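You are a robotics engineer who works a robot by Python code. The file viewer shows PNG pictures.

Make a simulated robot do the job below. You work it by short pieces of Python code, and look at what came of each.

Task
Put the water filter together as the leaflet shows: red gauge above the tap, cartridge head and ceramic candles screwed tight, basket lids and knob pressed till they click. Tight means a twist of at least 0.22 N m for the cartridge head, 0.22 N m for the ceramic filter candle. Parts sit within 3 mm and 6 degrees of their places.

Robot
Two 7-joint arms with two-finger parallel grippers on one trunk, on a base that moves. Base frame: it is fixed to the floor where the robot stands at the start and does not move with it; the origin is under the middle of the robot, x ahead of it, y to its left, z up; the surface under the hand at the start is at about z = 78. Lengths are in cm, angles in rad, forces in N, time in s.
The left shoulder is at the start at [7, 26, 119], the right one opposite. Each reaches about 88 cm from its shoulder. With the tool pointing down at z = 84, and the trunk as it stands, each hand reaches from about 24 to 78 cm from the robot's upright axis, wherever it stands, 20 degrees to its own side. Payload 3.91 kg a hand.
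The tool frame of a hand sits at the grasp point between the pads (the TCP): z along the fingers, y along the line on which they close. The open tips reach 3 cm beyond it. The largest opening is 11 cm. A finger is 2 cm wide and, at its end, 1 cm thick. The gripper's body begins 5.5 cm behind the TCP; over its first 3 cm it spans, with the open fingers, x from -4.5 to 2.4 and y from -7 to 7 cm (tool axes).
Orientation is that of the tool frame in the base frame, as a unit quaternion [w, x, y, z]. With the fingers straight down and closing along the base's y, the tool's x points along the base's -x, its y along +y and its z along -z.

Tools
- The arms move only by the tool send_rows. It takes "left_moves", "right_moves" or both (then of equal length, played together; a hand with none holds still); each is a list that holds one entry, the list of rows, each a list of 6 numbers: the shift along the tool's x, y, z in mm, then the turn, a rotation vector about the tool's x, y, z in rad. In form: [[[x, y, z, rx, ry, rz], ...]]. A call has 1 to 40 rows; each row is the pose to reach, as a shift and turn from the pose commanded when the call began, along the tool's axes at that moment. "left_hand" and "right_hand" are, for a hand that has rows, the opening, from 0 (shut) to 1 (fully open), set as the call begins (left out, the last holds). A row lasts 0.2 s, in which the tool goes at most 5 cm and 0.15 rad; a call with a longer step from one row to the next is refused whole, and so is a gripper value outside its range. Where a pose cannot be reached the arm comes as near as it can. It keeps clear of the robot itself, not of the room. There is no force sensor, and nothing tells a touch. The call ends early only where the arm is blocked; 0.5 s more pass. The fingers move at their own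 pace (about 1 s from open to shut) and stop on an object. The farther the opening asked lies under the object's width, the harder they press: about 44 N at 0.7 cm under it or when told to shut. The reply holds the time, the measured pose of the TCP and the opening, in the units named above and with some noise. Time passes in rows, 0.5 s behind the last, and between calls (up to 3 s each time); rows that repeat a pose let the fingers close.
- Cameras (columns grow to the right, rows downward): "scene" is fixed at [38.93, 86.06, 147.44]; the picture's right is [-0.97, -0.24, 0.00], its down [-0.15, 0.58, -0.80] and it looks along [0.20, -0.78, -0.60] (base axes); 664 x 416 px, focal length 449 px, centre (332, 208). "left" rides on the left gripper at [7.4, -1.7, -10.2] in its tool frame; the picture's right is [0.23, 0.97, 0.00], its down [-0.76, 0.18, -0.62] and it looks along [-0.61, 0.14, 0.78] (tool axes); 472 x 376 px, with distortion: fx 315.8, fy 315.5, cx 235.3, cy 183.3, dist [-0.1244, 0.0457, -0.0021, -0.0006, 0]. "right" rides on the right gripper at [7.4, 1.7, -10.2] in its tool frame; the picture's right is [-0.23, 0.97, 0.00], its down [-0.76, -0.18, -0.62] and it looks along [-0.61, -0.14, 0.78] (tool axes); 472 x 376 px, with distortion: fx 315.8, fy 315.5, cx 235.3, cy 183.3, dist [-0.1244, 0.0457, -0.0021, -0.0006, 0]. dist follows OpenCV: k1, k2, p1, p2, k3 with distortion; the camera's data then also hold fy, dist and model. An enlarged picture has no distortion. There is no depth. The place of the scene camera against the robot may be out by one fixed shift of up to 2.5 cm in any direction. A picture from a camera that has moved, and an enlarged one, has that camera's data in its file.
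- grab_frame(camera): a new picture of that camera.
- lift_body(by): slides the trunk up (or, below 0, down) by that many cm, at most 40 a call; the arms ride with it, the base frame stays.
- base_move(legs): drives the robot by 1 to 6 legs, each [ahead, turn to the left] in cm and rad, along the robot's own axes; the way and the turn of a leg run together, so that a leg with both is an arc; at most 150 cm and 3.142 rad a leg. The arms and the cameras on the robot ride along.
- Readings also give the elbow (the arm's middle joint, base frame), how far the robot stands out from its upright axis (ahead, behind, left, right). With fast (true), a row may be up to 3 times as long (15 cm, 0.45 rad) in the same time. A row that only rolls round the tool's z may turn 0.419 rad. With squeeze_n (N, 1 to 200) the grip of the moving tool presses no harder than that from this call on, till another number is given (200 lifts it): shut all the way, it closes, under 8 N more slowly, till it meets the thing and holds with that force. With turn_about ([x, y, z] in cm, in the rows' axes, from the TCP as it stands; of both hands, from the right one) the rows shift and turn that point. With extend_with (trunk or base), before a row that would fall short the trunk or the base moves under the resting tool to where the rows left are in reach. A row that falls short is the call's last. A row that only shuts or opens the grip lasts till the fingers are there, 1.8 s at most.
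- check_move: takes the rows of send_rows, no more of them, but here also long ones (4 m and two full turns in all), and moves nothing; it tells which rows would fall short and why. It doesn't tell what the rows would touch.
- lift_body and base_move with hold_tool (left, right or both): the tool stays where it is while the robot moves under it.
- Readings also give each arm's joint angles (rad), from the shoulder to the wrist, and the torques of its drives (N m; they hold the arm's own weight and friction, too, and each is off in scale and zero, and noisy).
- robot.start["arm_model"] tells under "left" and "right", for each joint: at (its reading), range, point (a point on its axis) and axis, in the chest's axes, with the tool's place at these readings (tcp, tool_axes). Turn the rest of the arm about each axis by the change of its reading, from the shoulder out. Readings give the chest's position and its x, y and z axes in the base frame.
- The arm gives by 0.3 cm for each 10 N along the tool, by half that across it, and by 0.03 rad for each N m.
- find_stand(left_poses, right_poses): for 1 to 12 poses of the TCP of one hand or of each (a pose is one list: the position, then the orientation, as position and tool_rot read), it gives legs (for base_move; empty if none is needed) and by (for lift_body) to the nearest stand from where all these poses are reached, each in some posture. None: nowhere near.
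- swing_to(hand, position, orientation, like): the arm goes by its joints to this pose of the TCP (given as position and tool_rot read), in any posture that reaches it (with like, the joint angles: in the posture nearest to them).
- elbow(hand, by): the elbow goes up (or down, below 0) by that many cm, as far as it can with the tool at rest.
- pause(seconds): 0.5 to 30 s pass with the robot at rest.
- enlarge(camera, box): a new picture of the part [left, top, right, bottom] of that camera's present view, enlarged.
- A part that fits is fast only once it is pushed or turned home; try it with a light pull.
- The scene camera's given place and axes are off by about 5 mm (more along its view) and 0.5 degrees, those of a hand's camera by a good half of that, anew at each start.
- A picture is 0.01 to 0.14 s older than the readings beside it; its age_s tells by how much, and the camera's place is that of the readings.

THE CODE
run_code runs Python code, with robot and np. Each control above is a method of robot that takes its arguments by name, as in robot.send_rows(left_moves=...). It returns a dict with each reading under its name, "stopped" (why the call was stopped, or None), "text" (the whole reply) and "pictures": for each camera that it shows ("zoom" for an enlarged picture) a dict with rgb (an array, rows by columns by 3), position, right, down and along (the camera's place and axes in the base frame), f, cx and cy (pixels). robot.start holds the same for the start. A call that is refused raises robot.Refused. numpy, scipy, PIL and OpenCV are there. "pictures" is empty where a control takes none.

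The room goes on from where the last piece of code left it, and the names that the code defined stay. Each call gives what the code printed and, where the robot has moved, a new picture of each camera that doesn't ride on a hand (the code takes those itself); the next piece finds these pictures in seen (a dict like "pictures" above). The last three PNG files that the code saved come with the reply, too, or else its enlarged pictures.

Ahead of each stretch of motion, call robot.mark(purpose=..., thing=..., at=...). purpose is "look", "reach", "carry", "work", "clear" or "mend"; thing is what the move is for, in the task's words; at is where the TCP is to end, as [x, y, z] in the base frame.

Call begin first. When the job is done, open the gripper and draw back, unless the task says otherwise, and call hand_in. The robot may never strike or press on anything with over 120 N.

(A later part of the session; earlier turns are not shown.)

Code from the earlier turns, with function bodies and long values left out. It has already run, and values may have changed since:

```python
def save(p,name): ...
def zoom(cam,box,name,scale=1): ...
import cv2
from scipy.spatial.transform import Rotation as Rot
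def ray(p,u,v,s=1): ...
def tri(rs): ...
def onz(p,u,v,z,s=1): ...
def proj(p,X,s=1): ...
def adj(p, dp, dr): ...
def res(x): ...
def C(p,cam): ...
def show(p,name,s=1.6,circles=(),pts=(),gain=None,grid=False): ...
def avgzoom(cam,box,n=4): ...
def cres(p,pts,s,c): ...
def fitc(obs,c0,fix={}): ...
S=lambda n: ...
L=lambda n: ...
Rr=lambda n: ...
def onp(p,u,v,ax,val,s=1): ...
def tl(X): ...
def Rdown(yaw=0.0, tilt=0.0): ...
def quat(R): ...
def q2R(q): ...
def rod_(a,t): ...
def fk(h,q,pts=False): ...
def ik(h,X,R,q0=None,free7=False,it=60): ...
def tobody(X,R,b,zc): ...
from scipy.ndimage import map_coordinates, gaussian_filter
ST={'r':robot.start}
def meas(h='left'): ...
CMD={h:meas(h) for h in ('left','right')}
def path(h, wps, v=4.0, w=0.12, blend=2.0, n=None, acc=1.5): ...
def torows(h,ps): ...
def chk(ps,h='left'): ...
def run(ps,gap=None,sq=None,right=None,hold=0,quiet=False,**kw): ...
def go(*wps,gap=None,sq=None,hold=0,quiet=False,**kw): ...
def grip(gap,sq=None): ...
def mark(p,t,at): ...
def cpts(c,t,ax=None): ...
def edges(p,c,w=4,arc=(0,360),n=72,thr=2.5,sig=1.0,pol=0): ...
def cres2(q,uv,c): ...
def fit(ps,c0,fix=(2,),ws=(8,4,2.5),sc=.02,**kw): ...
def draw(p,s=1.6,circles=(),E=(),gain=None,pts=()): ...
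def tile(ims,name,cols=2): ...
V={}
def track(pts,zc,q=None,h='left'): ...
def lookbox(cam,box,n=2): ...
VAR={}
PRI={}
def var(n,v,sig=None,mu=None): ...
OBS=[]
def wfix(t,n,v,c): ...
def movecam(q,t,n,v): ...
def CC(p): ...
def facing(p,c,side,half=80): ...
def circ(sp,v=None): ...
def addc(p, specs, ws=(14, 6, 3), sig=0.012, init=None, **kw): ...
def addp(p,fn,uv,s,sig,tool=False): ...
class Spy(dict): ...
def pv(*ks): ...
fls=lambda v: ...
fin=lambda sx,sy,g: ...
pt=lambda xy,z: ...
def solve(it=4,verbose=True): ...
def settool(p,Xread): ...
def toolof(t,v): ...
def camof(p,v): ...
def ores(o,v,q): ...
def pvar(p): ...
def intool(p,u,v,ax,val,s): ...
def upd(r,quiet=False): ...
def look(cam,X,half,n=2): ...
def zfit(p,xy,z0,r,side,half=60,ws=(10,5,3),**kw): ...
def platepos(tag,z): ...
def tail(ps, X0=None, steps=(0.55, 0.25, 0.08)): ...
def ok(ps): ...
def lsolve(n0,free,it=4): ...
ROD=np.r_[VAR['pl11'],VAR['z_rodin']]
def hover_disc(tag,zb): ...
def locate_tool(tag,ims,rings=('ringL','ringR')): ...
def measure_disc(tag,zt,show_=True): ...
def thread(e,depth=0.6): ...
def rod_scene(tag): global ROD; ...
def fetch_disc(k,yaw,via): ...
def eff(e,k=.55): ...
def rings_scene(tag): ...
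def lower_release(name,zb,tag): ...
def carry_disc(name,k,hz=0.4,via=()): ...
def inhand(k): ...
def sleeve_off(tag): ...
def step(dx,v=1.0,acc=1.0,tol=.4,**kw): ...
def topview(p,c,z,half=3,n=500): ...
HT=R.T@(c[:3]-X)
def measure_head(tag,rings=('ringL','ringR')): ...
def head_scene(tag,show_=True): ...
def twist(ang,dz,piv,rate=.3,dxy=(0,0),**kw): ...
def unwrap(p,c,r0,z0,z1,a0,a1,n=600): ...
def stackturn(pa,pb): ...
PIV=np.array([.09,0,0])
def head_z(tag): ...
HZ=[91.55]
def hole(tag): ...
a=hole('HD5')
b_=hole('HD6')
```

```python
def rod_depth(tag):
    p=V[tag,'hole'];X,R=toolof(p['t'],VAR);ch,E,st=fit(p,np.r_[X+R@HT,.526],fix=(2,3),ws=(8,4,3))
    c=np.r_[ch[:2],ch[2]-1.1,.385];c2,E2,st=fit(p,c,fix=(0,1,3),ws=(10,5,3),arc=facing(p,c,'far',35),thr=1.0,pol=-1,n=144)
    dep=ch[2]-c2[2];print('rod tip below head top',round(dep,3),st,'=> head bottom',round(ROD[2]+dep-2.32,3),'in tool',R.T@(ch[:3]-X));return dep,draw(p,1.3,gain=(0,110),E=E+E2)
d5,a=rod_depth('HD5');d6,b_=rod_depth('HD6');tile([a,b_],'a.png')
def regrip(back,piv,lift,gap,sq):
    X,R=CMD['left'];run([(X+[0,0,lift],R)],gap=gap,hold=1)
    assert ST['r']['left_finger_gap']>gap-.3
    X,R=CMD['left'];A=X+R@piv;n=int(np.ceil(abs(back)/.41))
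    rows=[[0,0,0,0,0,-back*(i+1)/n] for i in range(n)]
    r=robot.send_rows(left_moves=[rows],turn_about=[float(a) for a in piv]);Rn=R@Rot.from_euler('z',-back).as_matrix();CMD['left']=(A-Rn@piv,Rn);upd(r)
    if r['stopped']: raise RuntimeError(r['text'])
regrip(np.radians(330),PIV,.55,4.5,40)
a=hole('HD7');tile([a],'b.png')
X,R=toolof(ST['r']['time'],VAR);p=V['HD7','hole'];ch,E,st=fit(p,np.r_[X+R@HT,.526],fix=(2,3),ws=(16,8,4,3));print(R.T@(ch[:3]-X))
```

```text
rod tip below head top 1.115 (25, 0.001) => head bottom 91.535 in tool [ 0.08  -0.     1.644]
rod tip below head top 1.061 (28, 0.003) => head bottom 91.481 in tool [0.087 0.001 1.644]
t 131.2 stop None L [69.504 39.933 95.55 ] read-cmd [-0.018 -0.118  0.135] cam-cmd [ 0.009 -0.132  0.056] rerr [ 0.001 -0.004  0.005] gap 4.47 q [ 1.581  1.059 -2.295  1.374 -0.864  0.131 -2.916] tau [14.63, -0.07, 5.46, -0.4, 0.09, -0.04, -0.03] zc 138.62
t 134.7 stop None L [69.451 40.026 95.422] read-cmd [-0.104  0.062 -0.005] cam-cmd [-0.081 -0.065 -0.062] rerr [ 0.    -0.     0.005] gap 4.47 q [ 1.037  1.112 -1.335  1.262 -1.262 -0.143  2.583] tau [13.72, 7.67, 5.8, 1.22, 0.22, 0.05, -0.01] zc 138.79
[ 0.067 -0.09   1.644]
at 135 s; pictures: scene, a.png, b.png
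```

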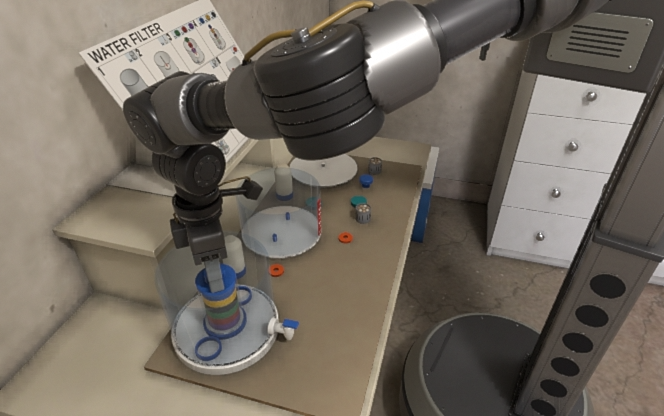

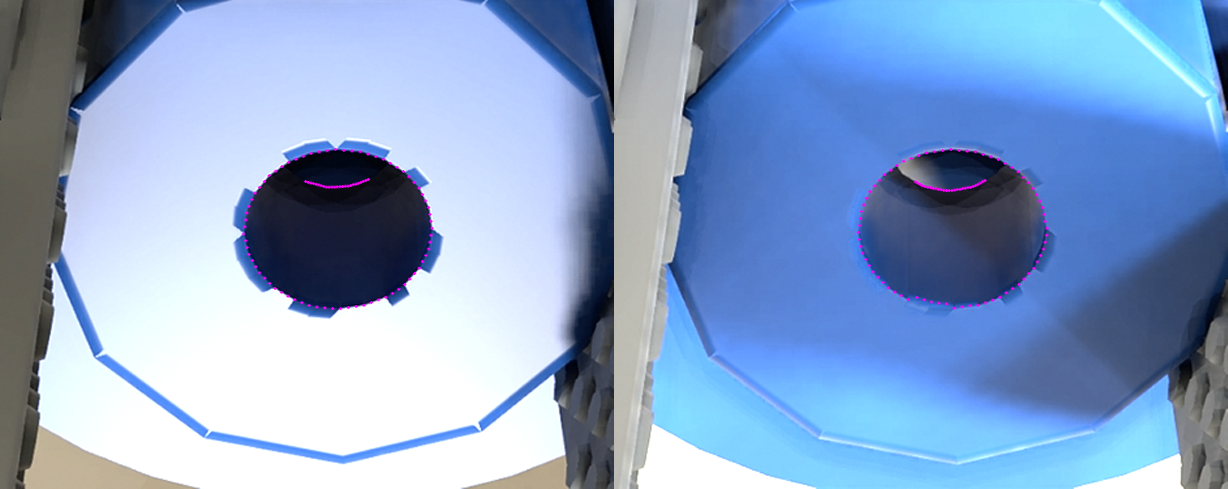

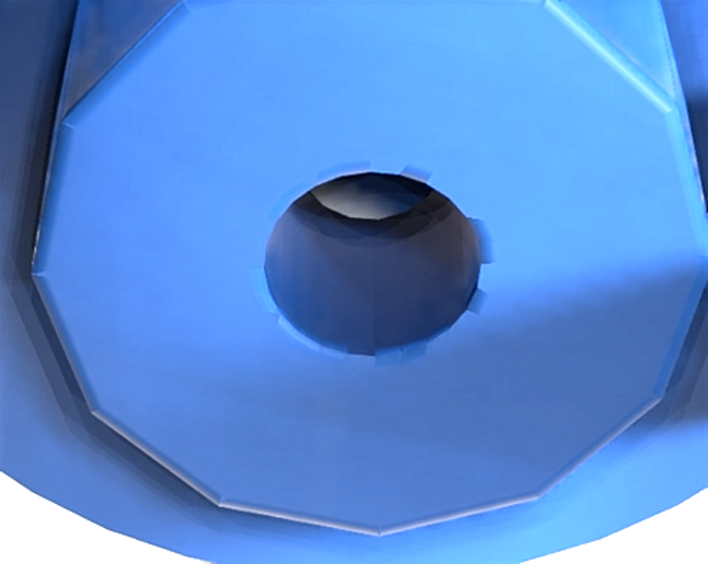

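```python
X,R=CMD['left'];run([(X+R@[0,-.04,0],R)],gap=0,sq=40,hold=2)
X,R=CMD['left'];run([(X+[0,0,-.45],R)],quiet=True)
PIV=np.array([.07,0,0])
r=twist(3.6,-.14,PIV);hole('HD8');d,a=rod_depth('HD8');V['HD8','stack']=look('scene',np.r_[VAR['ring'],87],7,4);print(stackturn(V['HD3','stack'],V['HD8','stack']))
tile([a,draw(V['HD8','stack'],1.3)],'a.png');print(ST['r']["left joints allow a turn about the tool's z of"])
```

```text
t 135.9 stop None L [69.537 39.927 95.482] read-cmd [-0.037 -0.055  0.015] cam-cmd [-0.023 -0.08   0.039] rerr [ 0.001 -0.     0.003] gap 3.17 q [ 1.04   1.108 -1.335  1.257 -1.265 -0.141  2.58 ] tau [13.94, 6.97, 6.13, 0.48, 0.09, -0.01, -0.04] zc 138.79
t 139.2 stop None L [69.299 39.809 95.412] read-cmd [-0.16  -0.094  0.535] cam-cmd [-0.121 -0.177  0.56 ] rerr [-0.002  0.001  0.004] gap 3.17 q [ 1.384  1.101 -1.941  1.326 -1.031  0.045 -0.866] tau [10.77, 1.58, 3.82, -0.59, 0.62, -0.4, -0.22] zc 138.6
rod tip below head top -0.176 (6, 0.001) => head bottom 90.245 in tool [ 0.152 -0.009  1.644]
[(-1.0, 0.95), (-1.0, 0.91), (-1.0, 0.96)]
[2.269, -4.014]
at 139 s; pictures: scene, a.png
```

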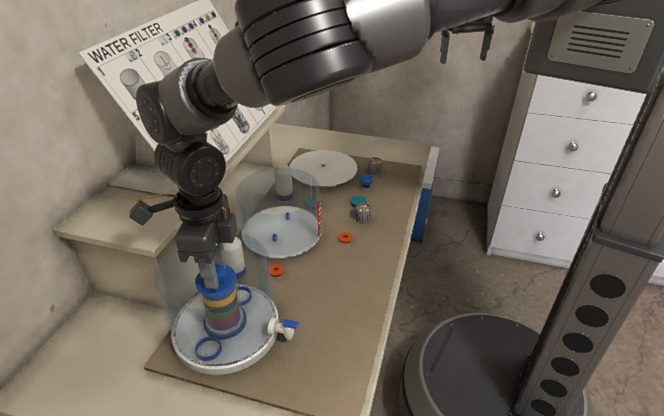

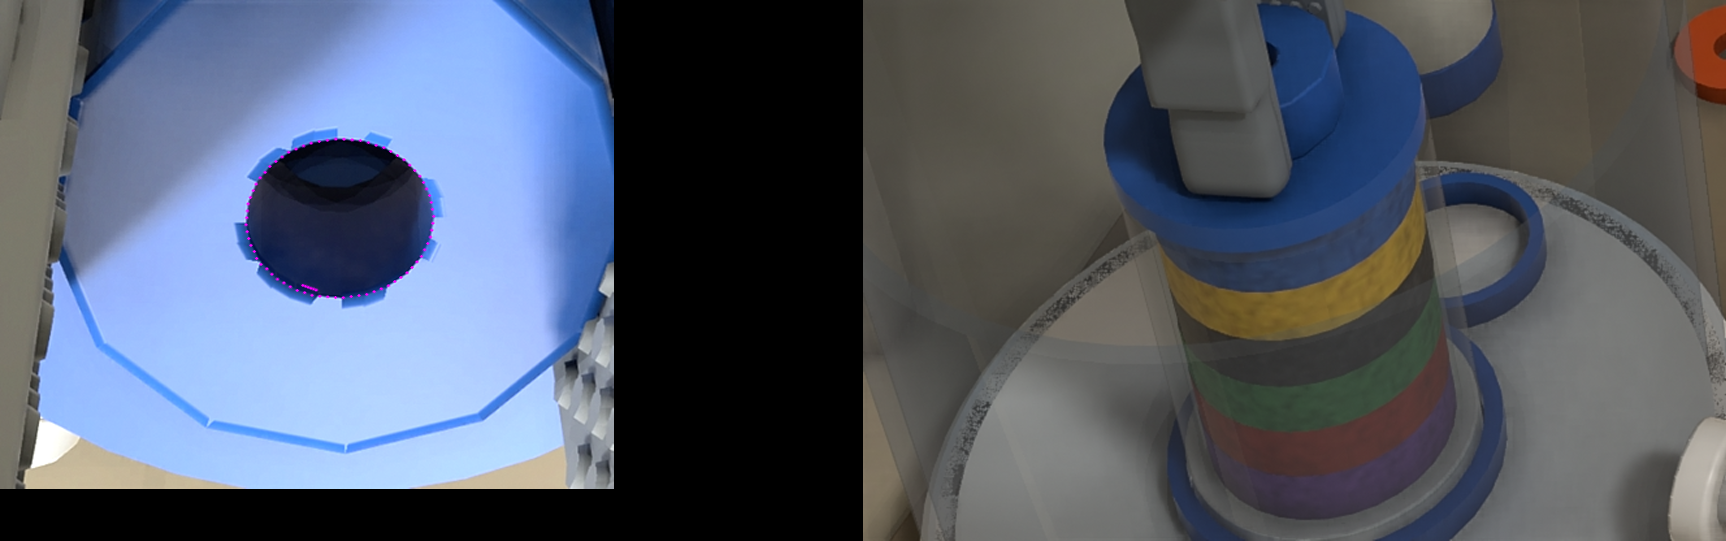

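```python
DEP=[1.0]
def rod_depth(tag):
    p=V[tag,'hole'];X,R=toolof(p['t'],VAR);ch,E,st=fit(p,np.r_[X+R@HT,.526],fix=(2,3),ws=(16,8,4,3))
    best=None
    for dep in np.arange(.6,1.2,.01):
        c=np.r_[ch[:2],ch[2]-dep,.385];a0,a1=facing(p,c,'far',35);t=np.radians(np.linspace(a0,a1,30));q=CC(p);g=gaussian_filter(p['rgb'].sum(2),1)
        f=lambda r:map_coordinates(g,proj(q,cpts(np.r_[c[:3],r],t))[:,::-1].T,order=1)
        s=np.median((f(.37)-f(.40))/(f(.37)+f(.40)+10))
        if best is None or s>best[0]:best=(s,dep,c)
    dep=best[1];print('rod tip below head top',round(dep,3),'=> head bottom',round(ROD[2]+dep-2.32,3),'in tool',R.T@(ch[:3]-X));return dep,draw(p,1.3,gain=(0,110),E=E,circles=[best[2]])
for k in('HD5','HD6','HD7','HD8'):rod_depth(k)
PIV=np.array([.12,0,0])
r=twist(2.16,-.04,PIV);hole('HD9');d,a=rod_depth('HD9');V['HD9','stack']=look('scene',np.r_[VAR['ring'],87],7,4);sr=stackturn(V['HD3','stack'],V['HD9','stack']);print(sr)
tile([a,draw(V['HD9','stack'],1.3)],'a.png')
if abs(sr[0][0])<3 and sr[0][1]>.8 and r['left_joint torques'][6]>-.35:
    regrip(np.radians(330),PIV,.5,4.5,40);hole('HD10');rod_depth('HD10')
```

```text
rod tip below head top 1.11 => head bottom 91.53 in tool [ 0.08  -0.     1.644]
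rod tip below head top 1.06 => head bottom 91.48 in tool [0.087 0.001 1.644]
rod tip below head top 1.06 => head bottom 91.48 in tool [ 0.067 -0.09   1.644]
rod tip below head top 0.99 => head bottom 91.41 in tool [ 0.152 -0.009  1.644]
t 141.2 stop None L [69.528 40.039 95.363] read-cmd [-0.12  -0.001  0.465] cam-cmd [-0.043 -0.063  0.611] rerr [ 0.002 -0.     0.002] gap 3.17 q [ 1.548  1.056 -2.255  1.347 -0.878  0.133 -2.936] tau [11.36, 0.34, 3.36, -0.02, 0.42, -0.26, -0.24] zc 138.62
rod tip below head top 0.92 => head bottom 91.34 in tool [ 0.158 -0.012  1.644]
[(-1.7, 0.95), (-2.0, 0.9), (-2.0, 0.96)]
t 142.4 stop None L [69.581 40.07  95.25 ] read-cmd [ 0.01  -0.101 -0.065] cam-cmd [-0.067  0.099 -0.084] rerr [0.    0.001 0.003] gap 4.49 q [ 1.55   1.059 -2.255  1.354 -0.88   0.129 -2.934] tau [14.53, 0.15, 5.6, -0.01, 0.15, 0.01, -0.06] zc 138.71
t 145.8 stop None L [69.603 39.966 95.31 ] read-cmd [-0.037  0.009 -0.025] cam-cmd [-0.072 -0.138 -0.004] rerr [0.002 0.001 0.005] gap 4.49 q [ 1.021  1.103 -1.297  1.25  -1.281 -0.159  2.573] tau [13.61, 6.85, 6.1, 0.29, 0.06, -0.06, -0.14] zc 138.7
rod tip below head top 0.92 => head bottom 91.34 in tool [ 0.212 -0.019  1.644]
at 146 s; pictures: scene, a.png
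```

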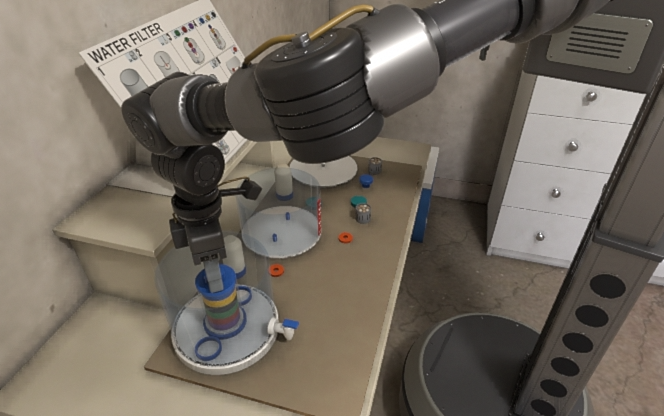

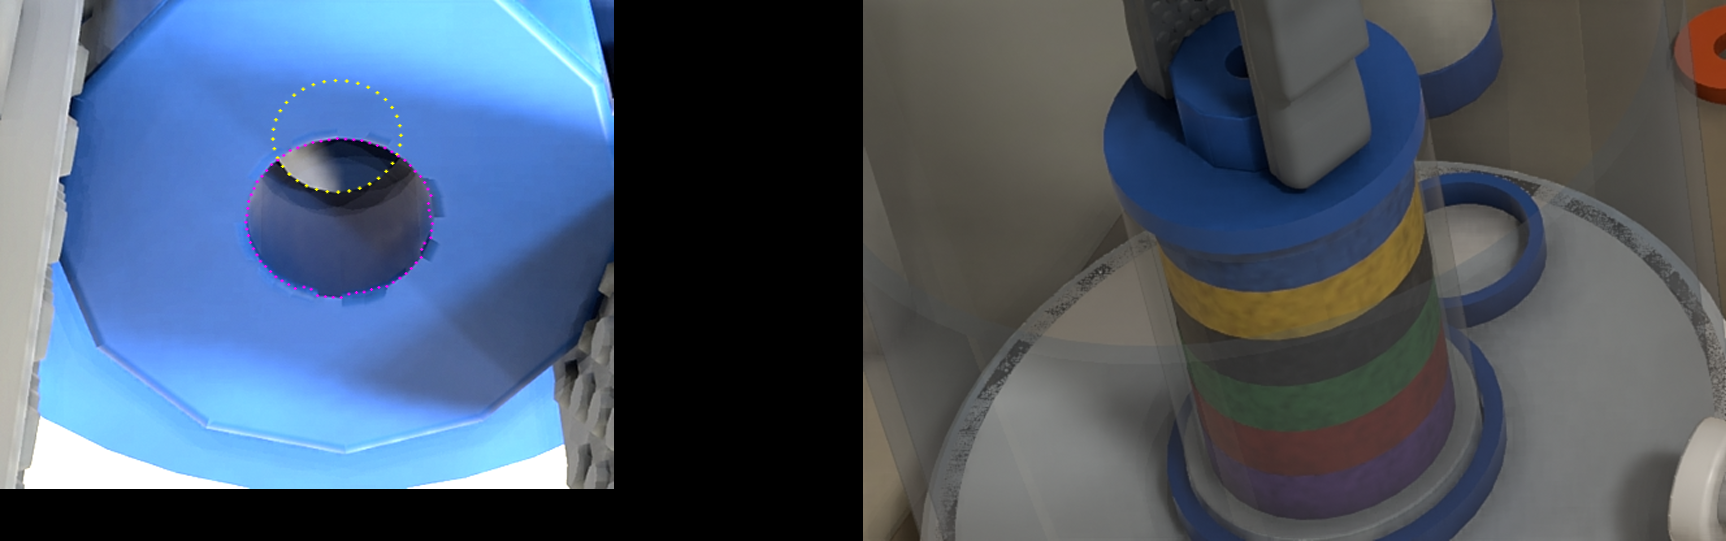

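```python
X,R=CMD['left'];run([(X+R@[.13,0,0],R)],gap=0,sq=44,hold=2)
X,R=CMD['left'];run([(X+[0,0,-.35],R),(X+[0,0,-.7],R)],quiet=True)
PIV=np.array([.05,0,0]);k=11
def tstep(ang,dz,rate=.3):
    global k
    r=twist(ang,dz,PIV,rate=rate);tag='HD%d'%k;k+=1;hole(tag);d,a=rod_depth(tag);V[tag,'stack']=look('scene',np.r_[VAR['ring'],87],7,4);sr=stackturn(V['HD3','stack'],V[tag,'stack']);print(sr)
    tile([a,draw(V[tag,'stack'],1.3)],'a.png');return r,sr
for ang in (2.4,1.0,.8,.8):
    r,sr=tstep(ang,-.024*ang)
    if abs(sr[0][0])>5 or sr[0][1]<.7 or r['left_joint torques'][6]<-.36 or r['stopped']: break
```

```text
t 147.0 stop None L [69.496 39.932 95.402] read-cmd [-0.061 -0.047 -0.005] cam-cmd [-0.048 -0.002  0.16 ] rerr [ 0.003 -0.001  0.001] gap 3.19 q [ 1.018  1.107 -1.297  1.26  -1.279 -0.161  2.573] tau [13.91, 8.94, 6.74, 1.47, 0.07, 0.02, -0.1] zc 138.7
t 149.7 stop None L [69.438 39.761 95.273] read-cmd [-0.139 -0.139  0.743] cam-cmd [ 0.016 -0.097  0.669] rerr [-0.006 -0.002  0.005] gap 3.19 q [ 1.237  1.115 -1.682  1.3   -1.133 -0.026  0.265] tau [8.94, 3.74, 3.13, 0.38, 0.33, -0.59, -0.13] zc 138.45
rod tip below head top 0.87 => head bottom 91.29 in tool [ 0.119 -0.001  1.644]
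[(-0.7, 0.94), (-0.7, 0.9), (-0.7, 0.96)]
t 150.8 stop None L [69.255 39.734 95.25 ] read-cmd [-0.223 -0.131  0.667] cam-cmd [-0.193 -0.223  0.746] rerr [-0.003  0.003  0.006] gap 3.19 q [ 1.316  1.105 -1.836  1.306 -1.068  0.019 -0.696] tau [9.89, 2.37, 4.35, -0.29, 0.59, -0.24, -0.23] zc 138.69
rod tip below head top 0.86 => head bottom 91.28 in tool [ 0.117 -0.003  1.644]
[(-1.0, 0.94), (-1.0, 0.89), (-1.0, 0.95)]
t 151.9 stop None L [69.318 39.865 95.276] read-cmd [-0.135 -0.17   0.726] cam-cmd [-0.159  0.     0.779] rerr [-0.     0.     0.003] gap 3.19 q [ 1.426  1.093 -2.019  1.332 -0.997  0.068 -1.447] tau [9.17, 0.13, 4.13, 0.39, 0.79, 0.03, -0.23] zc 138.4
rod tip below head top 0.84 => head bottom 91.26 in tool [ 0.118 -0.003  1.644]
[(-1.3, 0.94), (-1.0, 0.89), (-1.3, 0.96)]
t 153.0 stop None L [69.366 39.936 95.168] read-cmd [-0.154  0.015  0.665] cam-cmd [-0.102 -0.094  0.661] rerr [0.005 0.001 0.007] gap 3.19 q [ 1.491  1.079 -2.136  1.347 -0.942  0.094 -2.206] tau [10.91, -0.07, 3.25, 1.81, 0.57, 0.33, -0.12] zc 138.54
rod tip below head top 0.81 => head bottom 91.23 in tool [ 0.118 -0.002  1.644]
[(-1.7, 0.94), (-1.7, 0.87), (-1.7, 0.95)]
at 153 s; pictures: scene, a.png
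```

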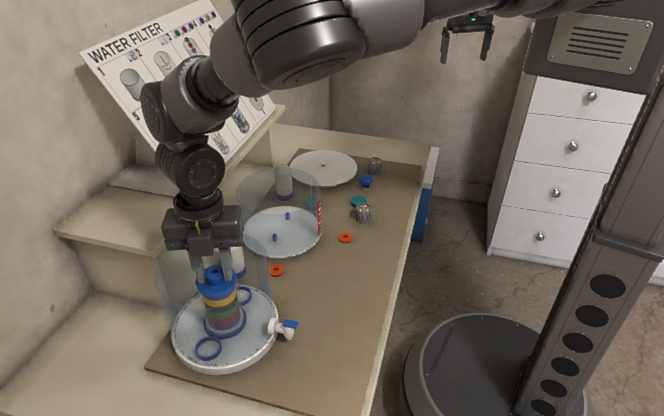

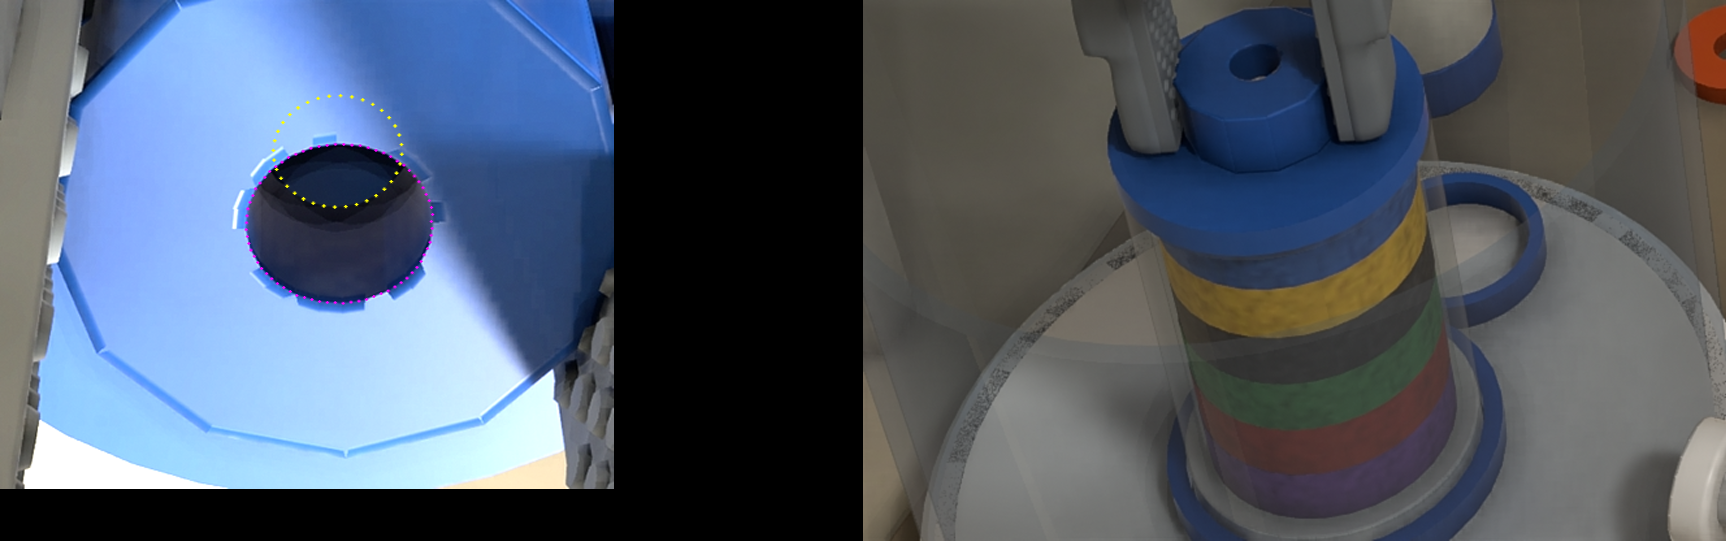

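```python
print(ST['r']["left joints allow a turn about the tool's z of"])
r,sr=tstep(.76,-.02,rate=.2)
```

```text
[0.873, -5.411]
t 154.2 stop None L [69.393 39.942 95.22 ] read-cmd [-0.141 -0.003  0.765] cam-cmd [-0.134 -0.059  0.706] rerr [ 0.004 -0.     0.007] gap 3.19 q [ 1.564  1.047 -2.295  1.356 -0.852  0.136 -2.915] tau [10.63, -0.81, 3.23, 0.22, 0.49, 0.43, -0.05] zc 138.75
rod tip below head top 0.78 => head bottom 91.2 in tool [ 0.127 -0.003  1.644]
[(-2.0, 0.92), (-2.0, 0.86), (-2.0, 0.96)]
at 154 s; pictures: scene, a.png
```

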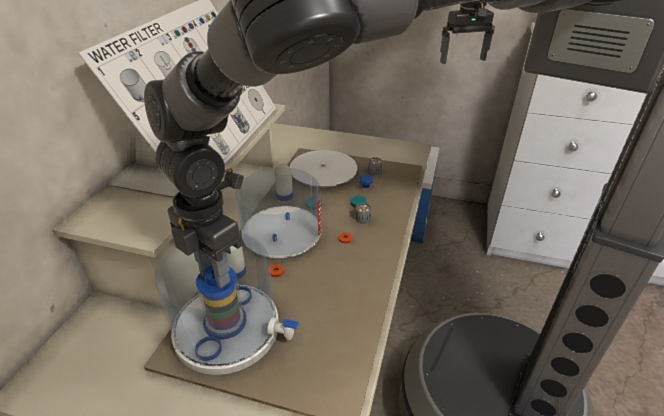

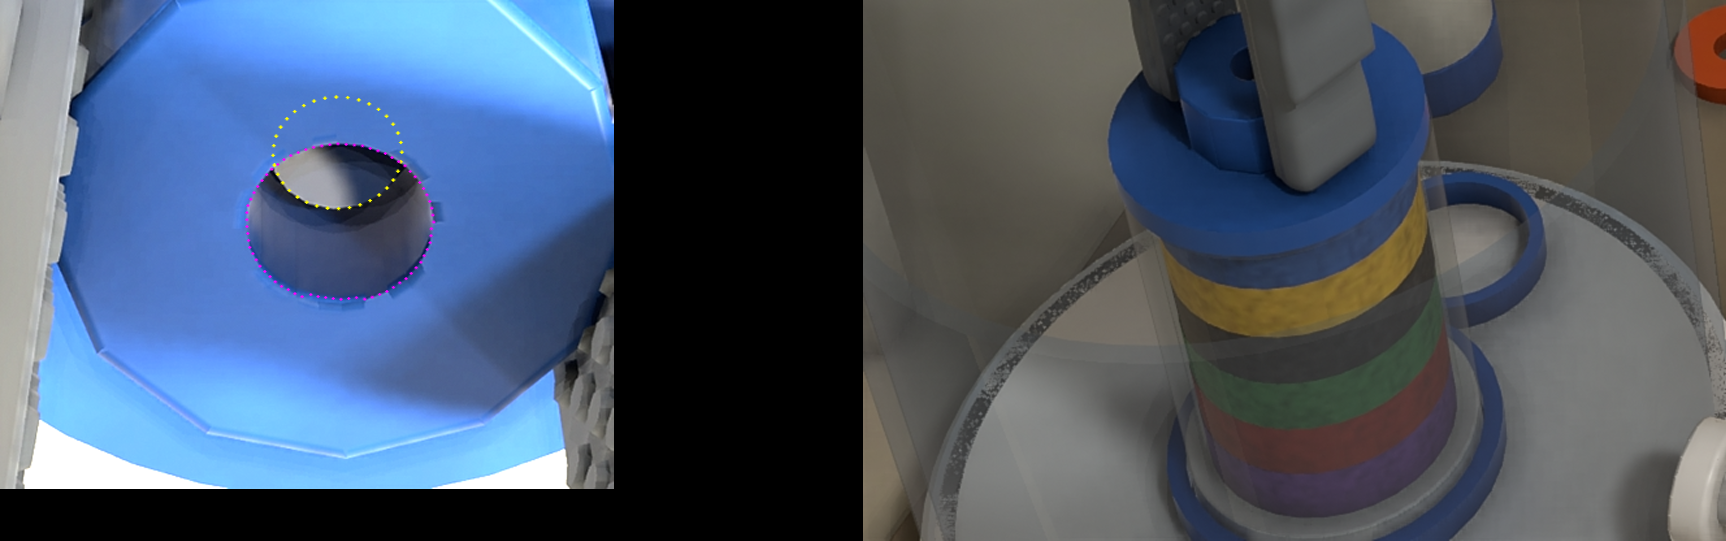

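```python
PIV=np.array([.07,0,0])
regrip(np.radians(300),PIV,.75,4.5,44);hole('HDx');rod_depth('HDx')
X,R=CMD['left'];run([(X+R@[.05,0,0],R)],gap=0,sq=44,hold=2)
X,R=CMD['left'];run([(X+[0,0,-.4],R),(X+[0,0,-.8],R)])
for ang in (.9,.5,.5,.5):
    r,sr=tstep(ang,-.024*ang,rate=.25)
    if abs(sr[0][0])>5 or sr[0][1]<.7 or r['left_joint torques'][6]<-.36 or r['stopped']: break
```

```text
t 155.5 stop None L [69.544 39.926 95.328] read-cmd [-0.011 -0.023  0.095] cam-cmd [ 0.036 -0.072  0.09 ] rerr [0.002 0.002 0.003] gap 4.5 q [ 1.573  1.051 -2.295  1.365 -0.86   0.134 -2.915] tau [14.09, 0.21, 5.19, -0.56, 0.26, 0.08, -0.2] zc 138.7
t 158.8 stop None L [69.474 39.929 95.17 ] read-cmd [-0.101  0.014 -0.125] cam-cmd [-0.092  0.011 -0.005] rerr [0.001 0.    0.002] gap 4.5 q [ 1.098  1.114 -1.438  1.269 -1.227 -0.108  2.079] tau [14.67, 6.67, 6.26, 1.77, 0.12, 0.06, -0.09] zc 138.58
rod tip below head top 0.79 => head bottom 91.21 in tool [ 0.108 -0.188  1.644]
t 159.9 stop None L [69.419 39.839 95.142] read-cmd [-0.111 -0.032 -0.175] cam-cmd [-0.094 -0.114 -0.012] rerr [ 0.004 -0.     0.001] gap 3.19 q [ 1.098  1.112 -1.44   1.274 -1.229 -0.113  2.084] tau [12.76, 6.47, 6.06, 0.36, -0.02, 0.2, -0.09] zc 138.58
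t 160.6 stop None L [69.476 39.708 95.173] read-cmd [-0.131 -0.132  0.755] cam-cmd [ 0.041 -0.275  0.721] rerr [ 0.008 -0.001  0.002] gap 3.19 q [ 1.096  1.103 -1.44   1.257 -1.227 -0.113  2.077] tau [8.03, 4.75, 2.78, 2.15, 0.22, 0.26, 0.07] zc 138.64
t 161.8 stop None L [69.448 39.631 95.115] read-cmd [ 0.011 -0.125  0.737] cam-cmd [-0.113 -0.323  0.666] rerr [ 0.005 -0.006  0.002] gap 3.19 q [ 1.15   1.112 -1.538  1.283 -1.183 -0.084  1.206] tau [7.89, 4.01, 3.26, 1.45, 0.07, 0.38, -0.18] zc 138.6
rod tip below head top 0.76 => head bottom 91.18 in tool [0.098 0.001 1.644]
[(-2.0, 0.94), (-2.0, 0.87), (-2.0, 0.96)]
t 162.6 stop None L [69.455 39.754 95.151] read-cmd [-0.009 -0.118  0.739] cam-cmd [-0.019 -0.049  0.761] rerr [-0.001 -0.007  0.004] gap 3.19 q [ 1.222  1.115 -1.66   1.299 -1.136 -0.042  0.74 ] tau [6.62, 4.13, 2.38, 1.56, -0.06, 0.08, -0.13] zc 138.33
rod tip below head top 0.75 => head bottom 91.17 in tool [0.101 0.005 1.644]
[(-1.7, 0.92), (-2.0, 0.88), (-2.0, 0.95)]
t 163.5 stop None L [69.41  39.726 95.207] read-cmd [-0.064 -0.108  0.781] cam-cmd [ 0.016 -0.115  0.855] rerr [-0.006 -0.008  0.009] gap 3.19 q [ 1.253  1.117 -1.717  1.307 -1.108 -0.023  0.258] tau [6.12, 3.76, 1.78, 0.81, -0.11, 0.05, -0.36] zc 138.33
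rod tip below head top 0.75 => head bottom 91.17 in tool [0.097 0.001 1.644]
[(-4.7, 0.92), (-5.0, 0.87), (-5.0, 0.96)]
t 164.2 stop None L [69.412 39.702 95.123] read-cmd [-0.034 -0.114  0.783] cam-cmd [ 0.051 -0.19   0.709] rerr [-0.002 -0.005  0.016] gap 3.19 q [ 1.309  1.11  -1.817  1.312 -1.072  0.007 -0.211] tau [6.8, 1.86, 1.62, 1.26, -0.1, -0.16, -0.4] zc 138.44
rod tip below head top 0.76 => head bottom 91.18 in tool [ 0.096 -0.     1.644]
[(-34.0, 0.8), (-34.0, 0.7), (-34.0, 0.92)]
at 164 s; pictures: scene, a.png
```

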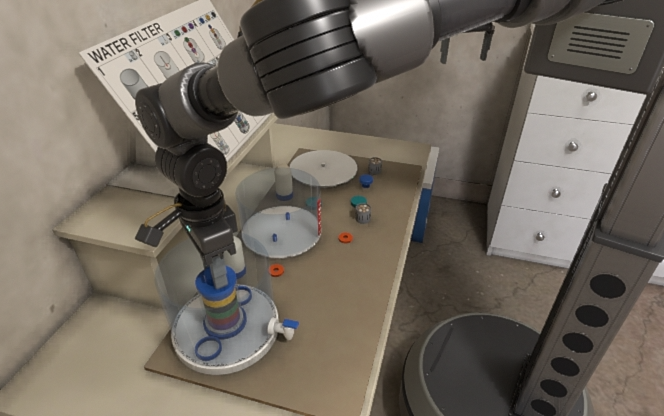

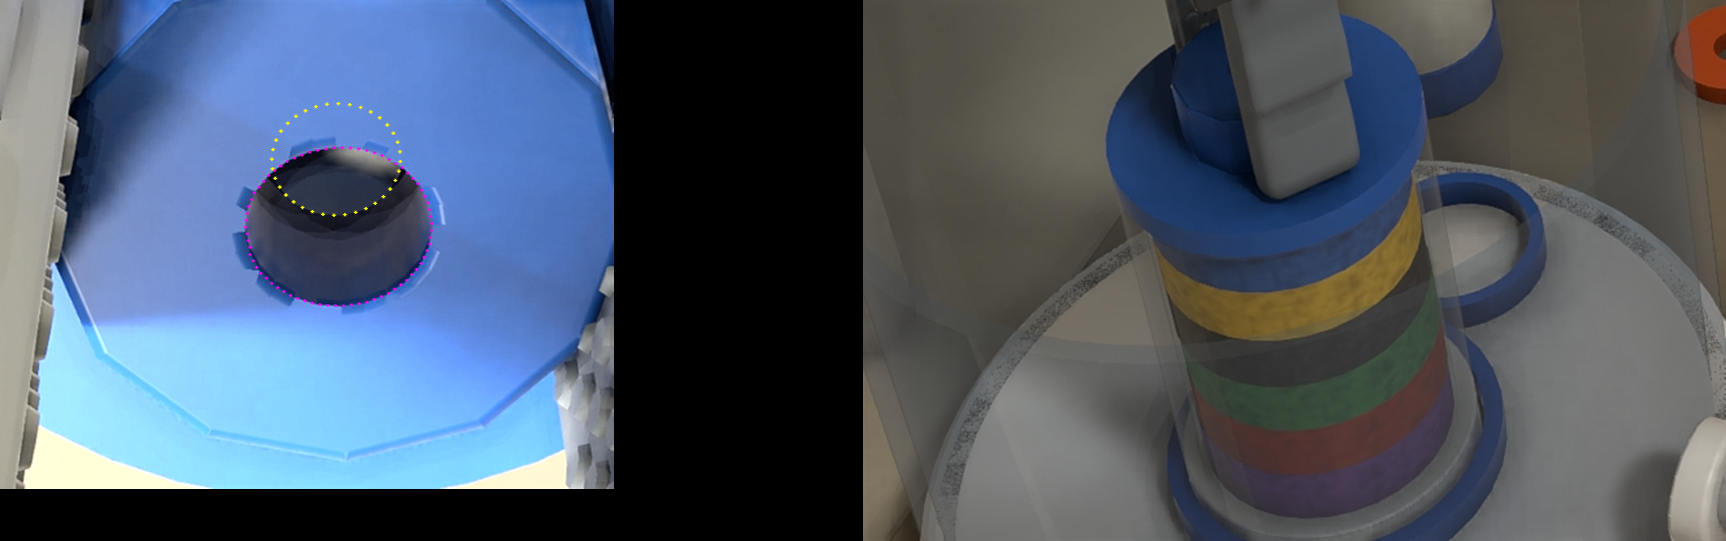

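```python
X,R=CMD['left'];run([(X+[0,0,-.42],R)])
V['HDp','stack']=look('scene',np.r_[VAR['ring'],87],7,4)
r,sr=tstep(.36,0,rate=.12);print(stackturn(V['HDp','stack'],V['HD%d'%(k-1),'stack']))
print([robot.pause(seconds=.5)['left_joint torques'][6] for i in range(2)])
```

```text
t 164.9 stop None L [69.411 39.726 95.148] read-cmd [-0.034 -0.094  1.193] cam-cmd [ 0.048 -0.162  1.188] rerr [-0.001 -0.011  0.012] gap 3.19 q [ 1.307  1.11  -1.817  1.311 -1.068  0.005 -0.218] tau [3.59, 1.39, 0.08, 1.14, -0.11, 0.07, -0.42] zc 138.5
t 166.0 stop None L [69.346 39.722 95.105] read-cmd [-0.039 -0.094  1.183] cam-cmd [-0.047 -0.21   1.113] rerr [ 0.    -0.006  0.013] gap 3.18 q [ 1.333  1.105 -1.864  1.312 -1.051  0.021 -0.565] tau [4.24, 0.63, 0.74, 2.07, 0.36, 0.6, -0.66] zc 138.48
rod tip below head top 0.76 => head bottom 91.18 in tool [ 0.094 -0.001  1.644]
[(48.3, 0.46), (-21.7, 0.36), (13.7, 0.31)]
[(-20.7, 0.93), (-20.7, 0.86), (-21.0, 0.96)]
[-0.39, -0.24]
at 167 s; pictures: scene, a.png
```

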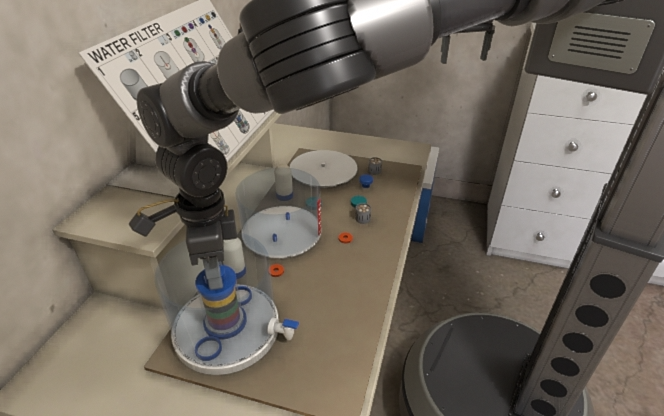

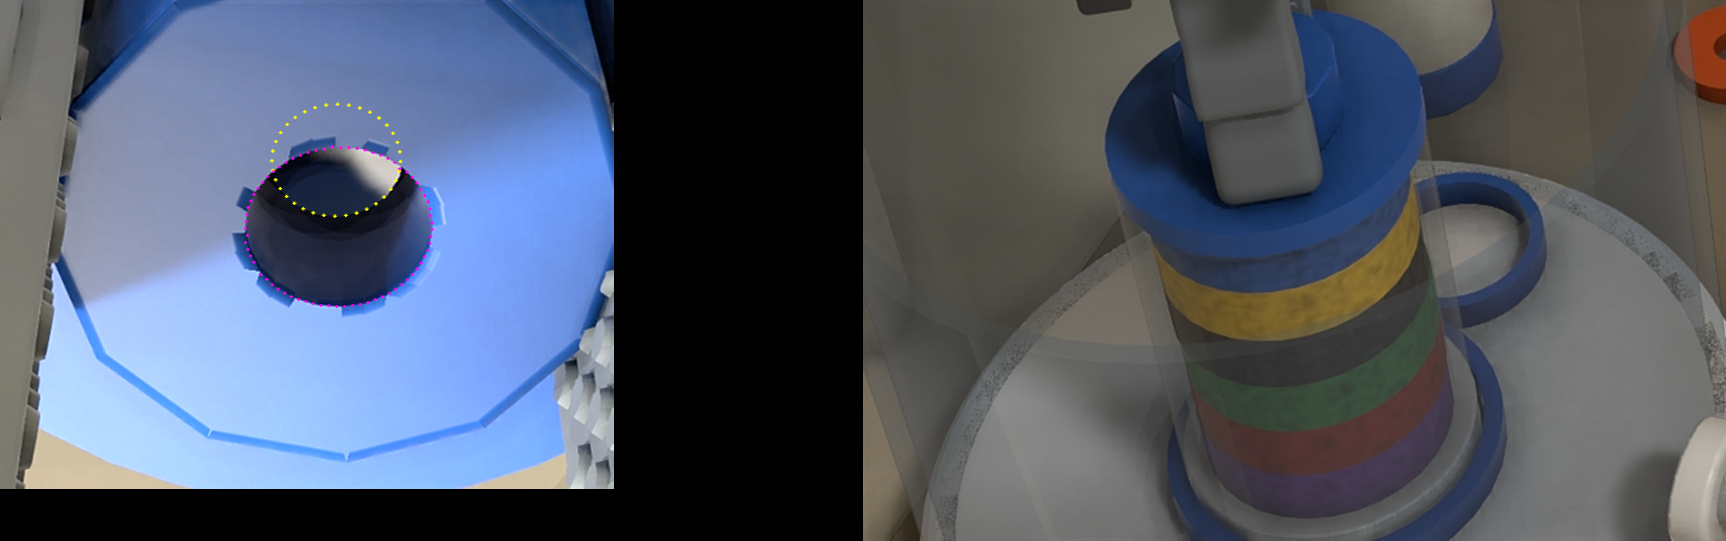

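```python
mark('clear','cartridge head',np.r_[VAR['ring'],99.5])
X,R=CMD['left'];run([(X+[0,0,.7],R),(X+[0,0,1.3],R)],gap=5.3,hold=1)
V['S20','b1']=look('scene',(51.5,2,81),4,8);V['S20','b2']=look('scene',(52.5,-19.8,81),4,8)
def crop(p,X,hw,s,**kw):
    im=draw(p,s,**kw);u,v=proj(CC(p),X,s).astype(int);return im[max(v-hw,0):v+hw,max(u-hw,0):u+hw]
tile([crop(V['S20','b1'],(51.5,2,80.7),330,4.5,gain=(10,170)),crop(V['S20','b2'],(52.5,-19.8,80.7),330,4.5,gain=(10,170))],'a.png')
tile([crop(V['R0','bask2'],(52.5,-19.8,80.7),330,2.6,gain=(10,150)),crop(V['L14','all'],(52.5,-19.8,80.7),330,7,gain=(10,150))],'b.png')
```

```text
t 168.0 stop None L [69.226 39.711 95.248] read-cmd [-0.149 -0.074 -0.067] cam-cmd [-0.178 -0.251  0.049] rerr [-0.002 -0.    -0.001] gap 5.25 q [ 1.344  1.114 -1.861  1.335 -1.066  0.014 -0.567] tau [13.8, 2.45, 6.11, 0.31, 0.12, 0.04, -0.1] zc 138.42
at 168 s; pictures: scene, a.png, b.png
```

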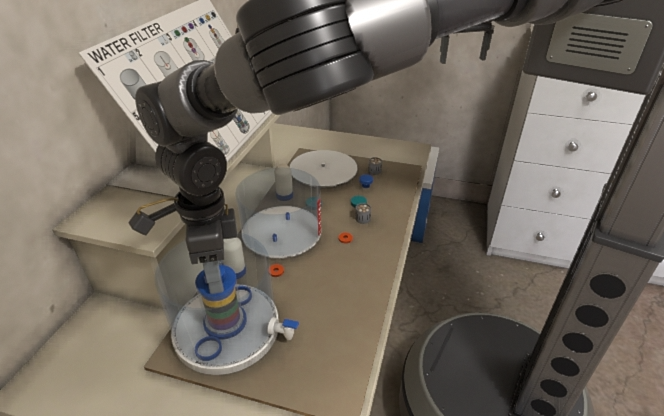

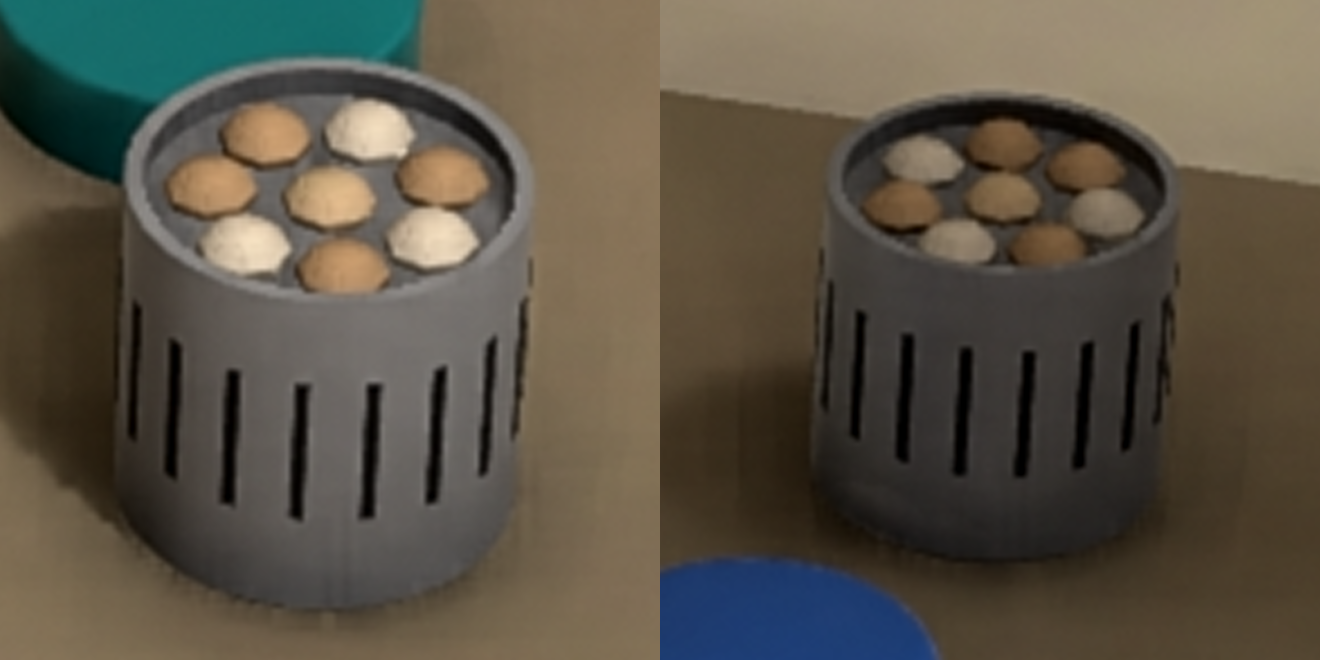

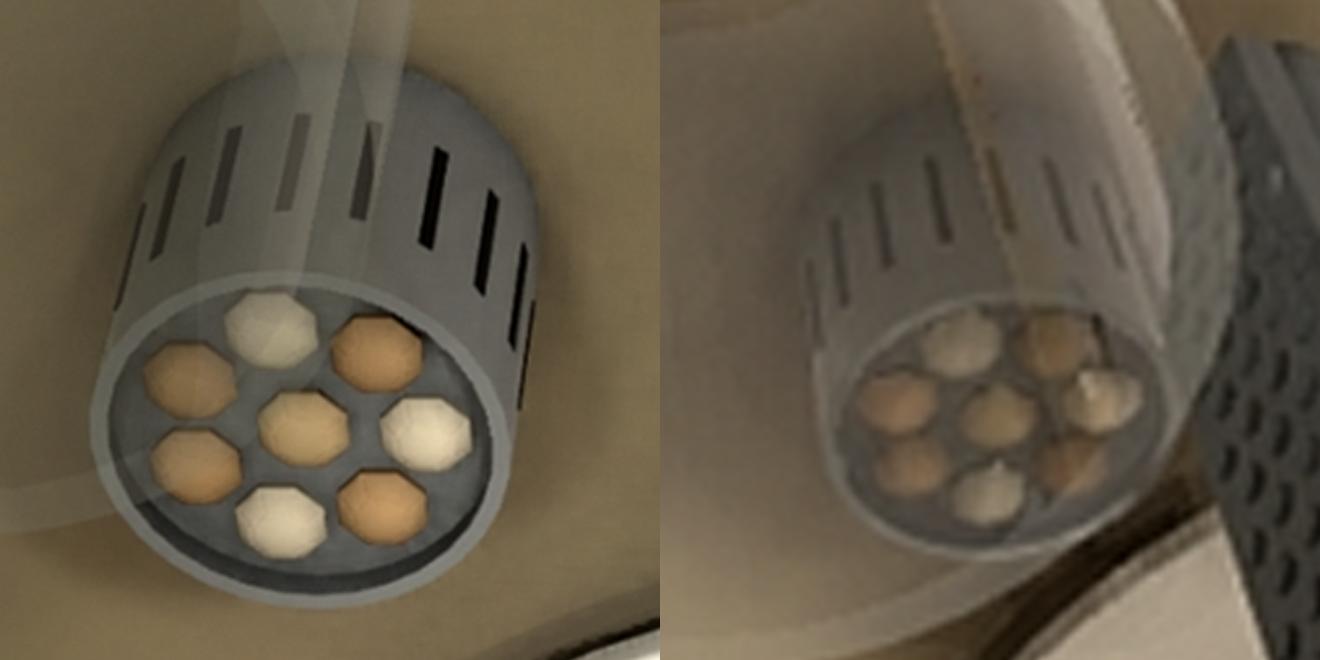

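```python
OBS[:]=[o for o in OBS if not(o[0]=='c' and o[2][0]=='bask2')]
PRI['r_bask']=(np.array([1.8]),np.array(.1));VAR['r_bask'][0]=1.8;VAR['z_bask'][0]=82.55;var('r_baski',1.65,.1);var('z_baskb',79.0,.3);var('z_tlb',78.95,.3)
VAR['bask1']=np.array([51.52,2.15]);VAR['bask2']=np.array([52.52,-19.72])
SPB=lambda k:[((k,'z_bask','r_bask'),'far',90),((k,'z_bask','r_baski'),'far',80),((k,'z_baskb','r_bask'),'near',70)]
ims=[]
for p,kk in [(V['S20','b1'],'bask1'),(V['S20','b2'],'bask2'),(V['R0','bask2'],'bask2'),(V['R1','bask2'],'bask2')]:
    im=draw(p,1,circles=[circ(s[0]) for s in SPB(kk)]);X=np.r_[VAR[kk],80.8];ims.append(crop(p,X,330,4.5 if p['cam']=='scene' else 2.6,gain=(10,170),circles=[circ(s[0]) for s in SPB(kk)]))
tile(ims,'a.png')
```

```text
at 168 s; pictures: a.png
```

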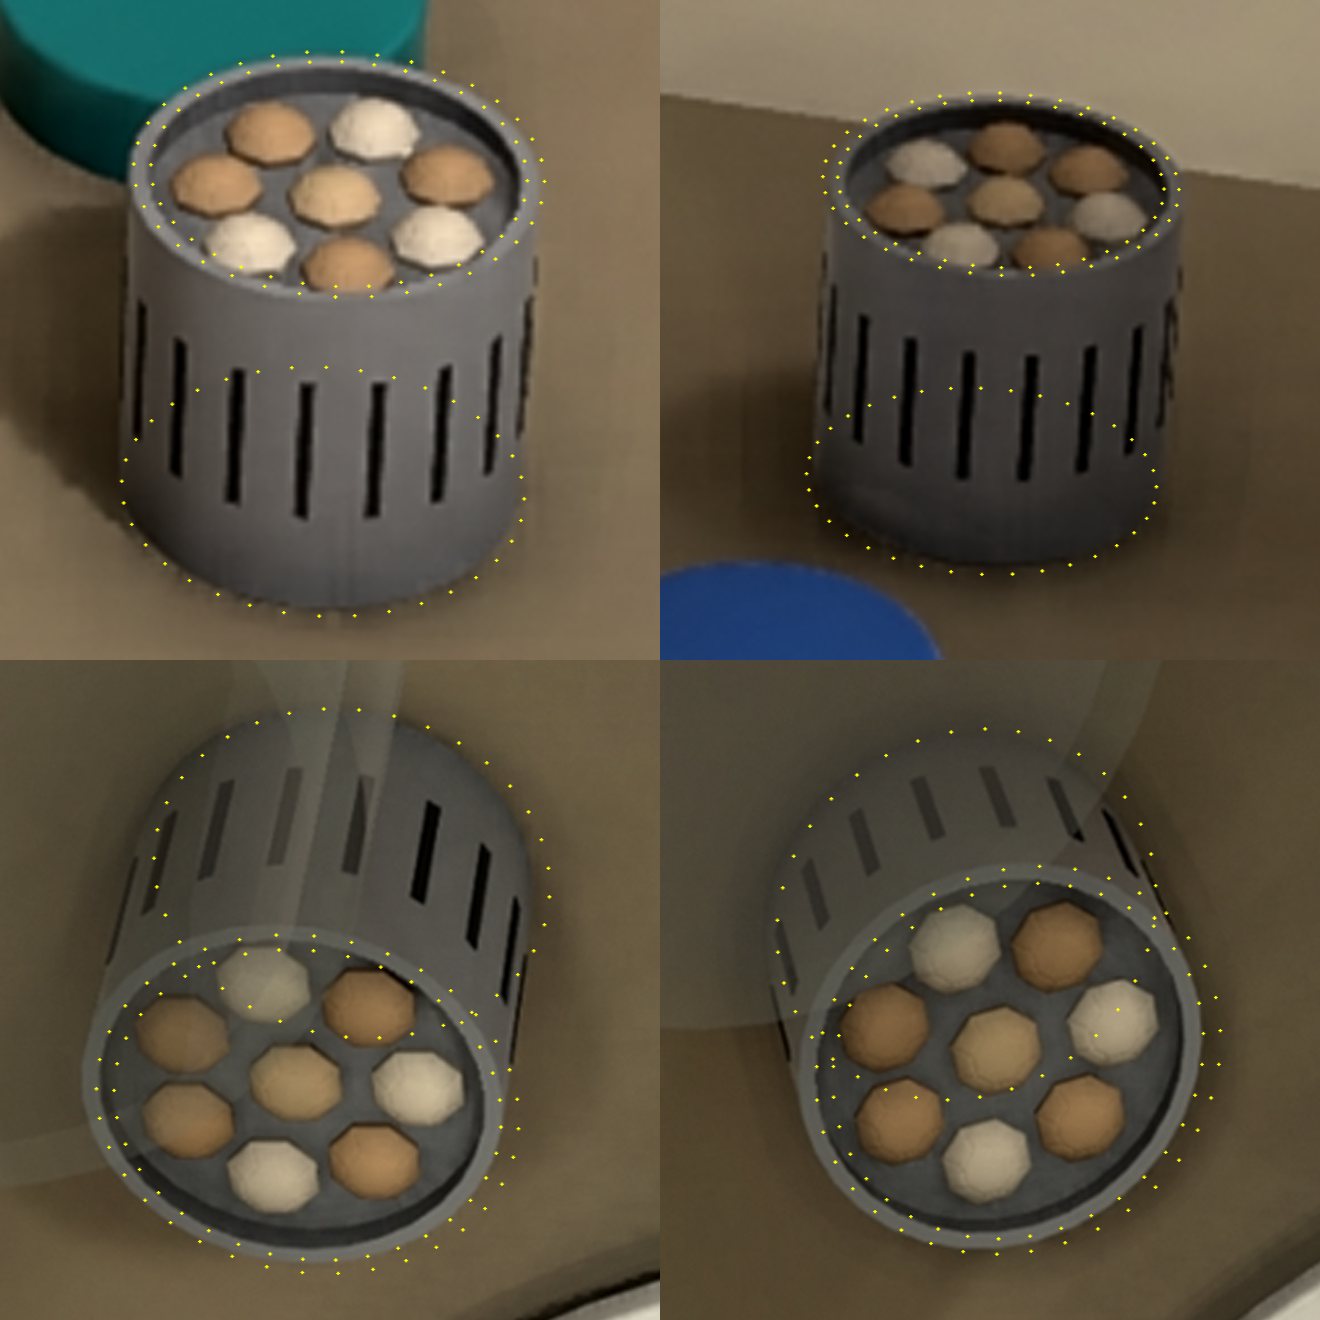

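```python
VAR['z_bask'][0]=82.44;VAR['bask1']=np.array([51.53,2.08]);VAR['bask2']=np.array([52.48,-19.87]);VAR['z_baskb'][0]=79.14
ims=[]
for p,kk in [(V['S20','b1'],'bask1'),(V['S20','b2'],'bask2'),(V['R0','bask2'],'bask2'),(V['R1','bask2'],'bask2')]:
    sp=SPB(kk);w=(2,1.5) if p['cam']=='scene' else (3,2)
    n0=len(OBS);addc(p,sp if p['cam']=='scene' else sp[:2],ws=w,thr=1.5);E=[o[3] for o in OBS[n0:]]
    ims.append(crop(p,np.r_[VAR[kk],80.8],330,4.5 if p['cam']=='scene' else 2.6,gain=(10,170),E=E))
for kk,p in [('tl1',V['S20','b1']),('tl2',V['S1','tl2']),('tl1',V['R0','tl1']),('tl2',V['R0','tl2'])]: addc(p,[((kk,'z_tlb','r_tl'),'near',70)],ws=(3,2))
tile(ims,'a.png');solve(3);pv('bask1','bask2','z_bask','r_bask','r_baski','z_baskb','tl1','tl2','z_tl','z_tlb','r_tl','r_sin','ringL','ringR','z_ring','z_rim','r_rimi')
```

```text
cost 391.2 obs 266 worst [(255, 'scene', 168.0, ('bask2', 'z_bask', 'r_bask'), 49.3), (256, 'scene', 168.0, ('bask2', 'z_bask', 'r_baski'), 38.6), (252, 'scene', 168.0, ('bask1', 'z_bask', 'r_bask'), 14.4), (257, 'scene', 168.0, ('bask2', 'z_baskb', 'r_bask'), 8.4)]
bask1 [51.561, 2.112] +- [0.029, 0.034]
bask2 [52.446, -19.845] +- [0.041, 0.048]
z_bask [82.429] +- [0.051]
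r_bask [1.801] +- [0.007]
r_baski [1.654] +- [0.008]
z_baskb [79.099] +- [0.051]
tl1 [53.8, -3.938] +- [0.031, 0.036]
tl2 [64.54, -0.594] +- [0.031, 0.037]
z_tl [79.988] +- [0.049]
z_tlb [78.951] +- [0.049]
r_tl [2.03] +- [0.005]
r_sin [1.861] +- [0.003]
ringL [69.618, 45.939] +- [0.02, 0.016]
ringR [69.179, 33.747] +- [0.02, 0.016]
z_ring [81.743] +- [0.046]
z_rim [94.74] +- [0.045]
r_rimi [8.594] +- [0.015]
at 168 s; pictures: a.png
```

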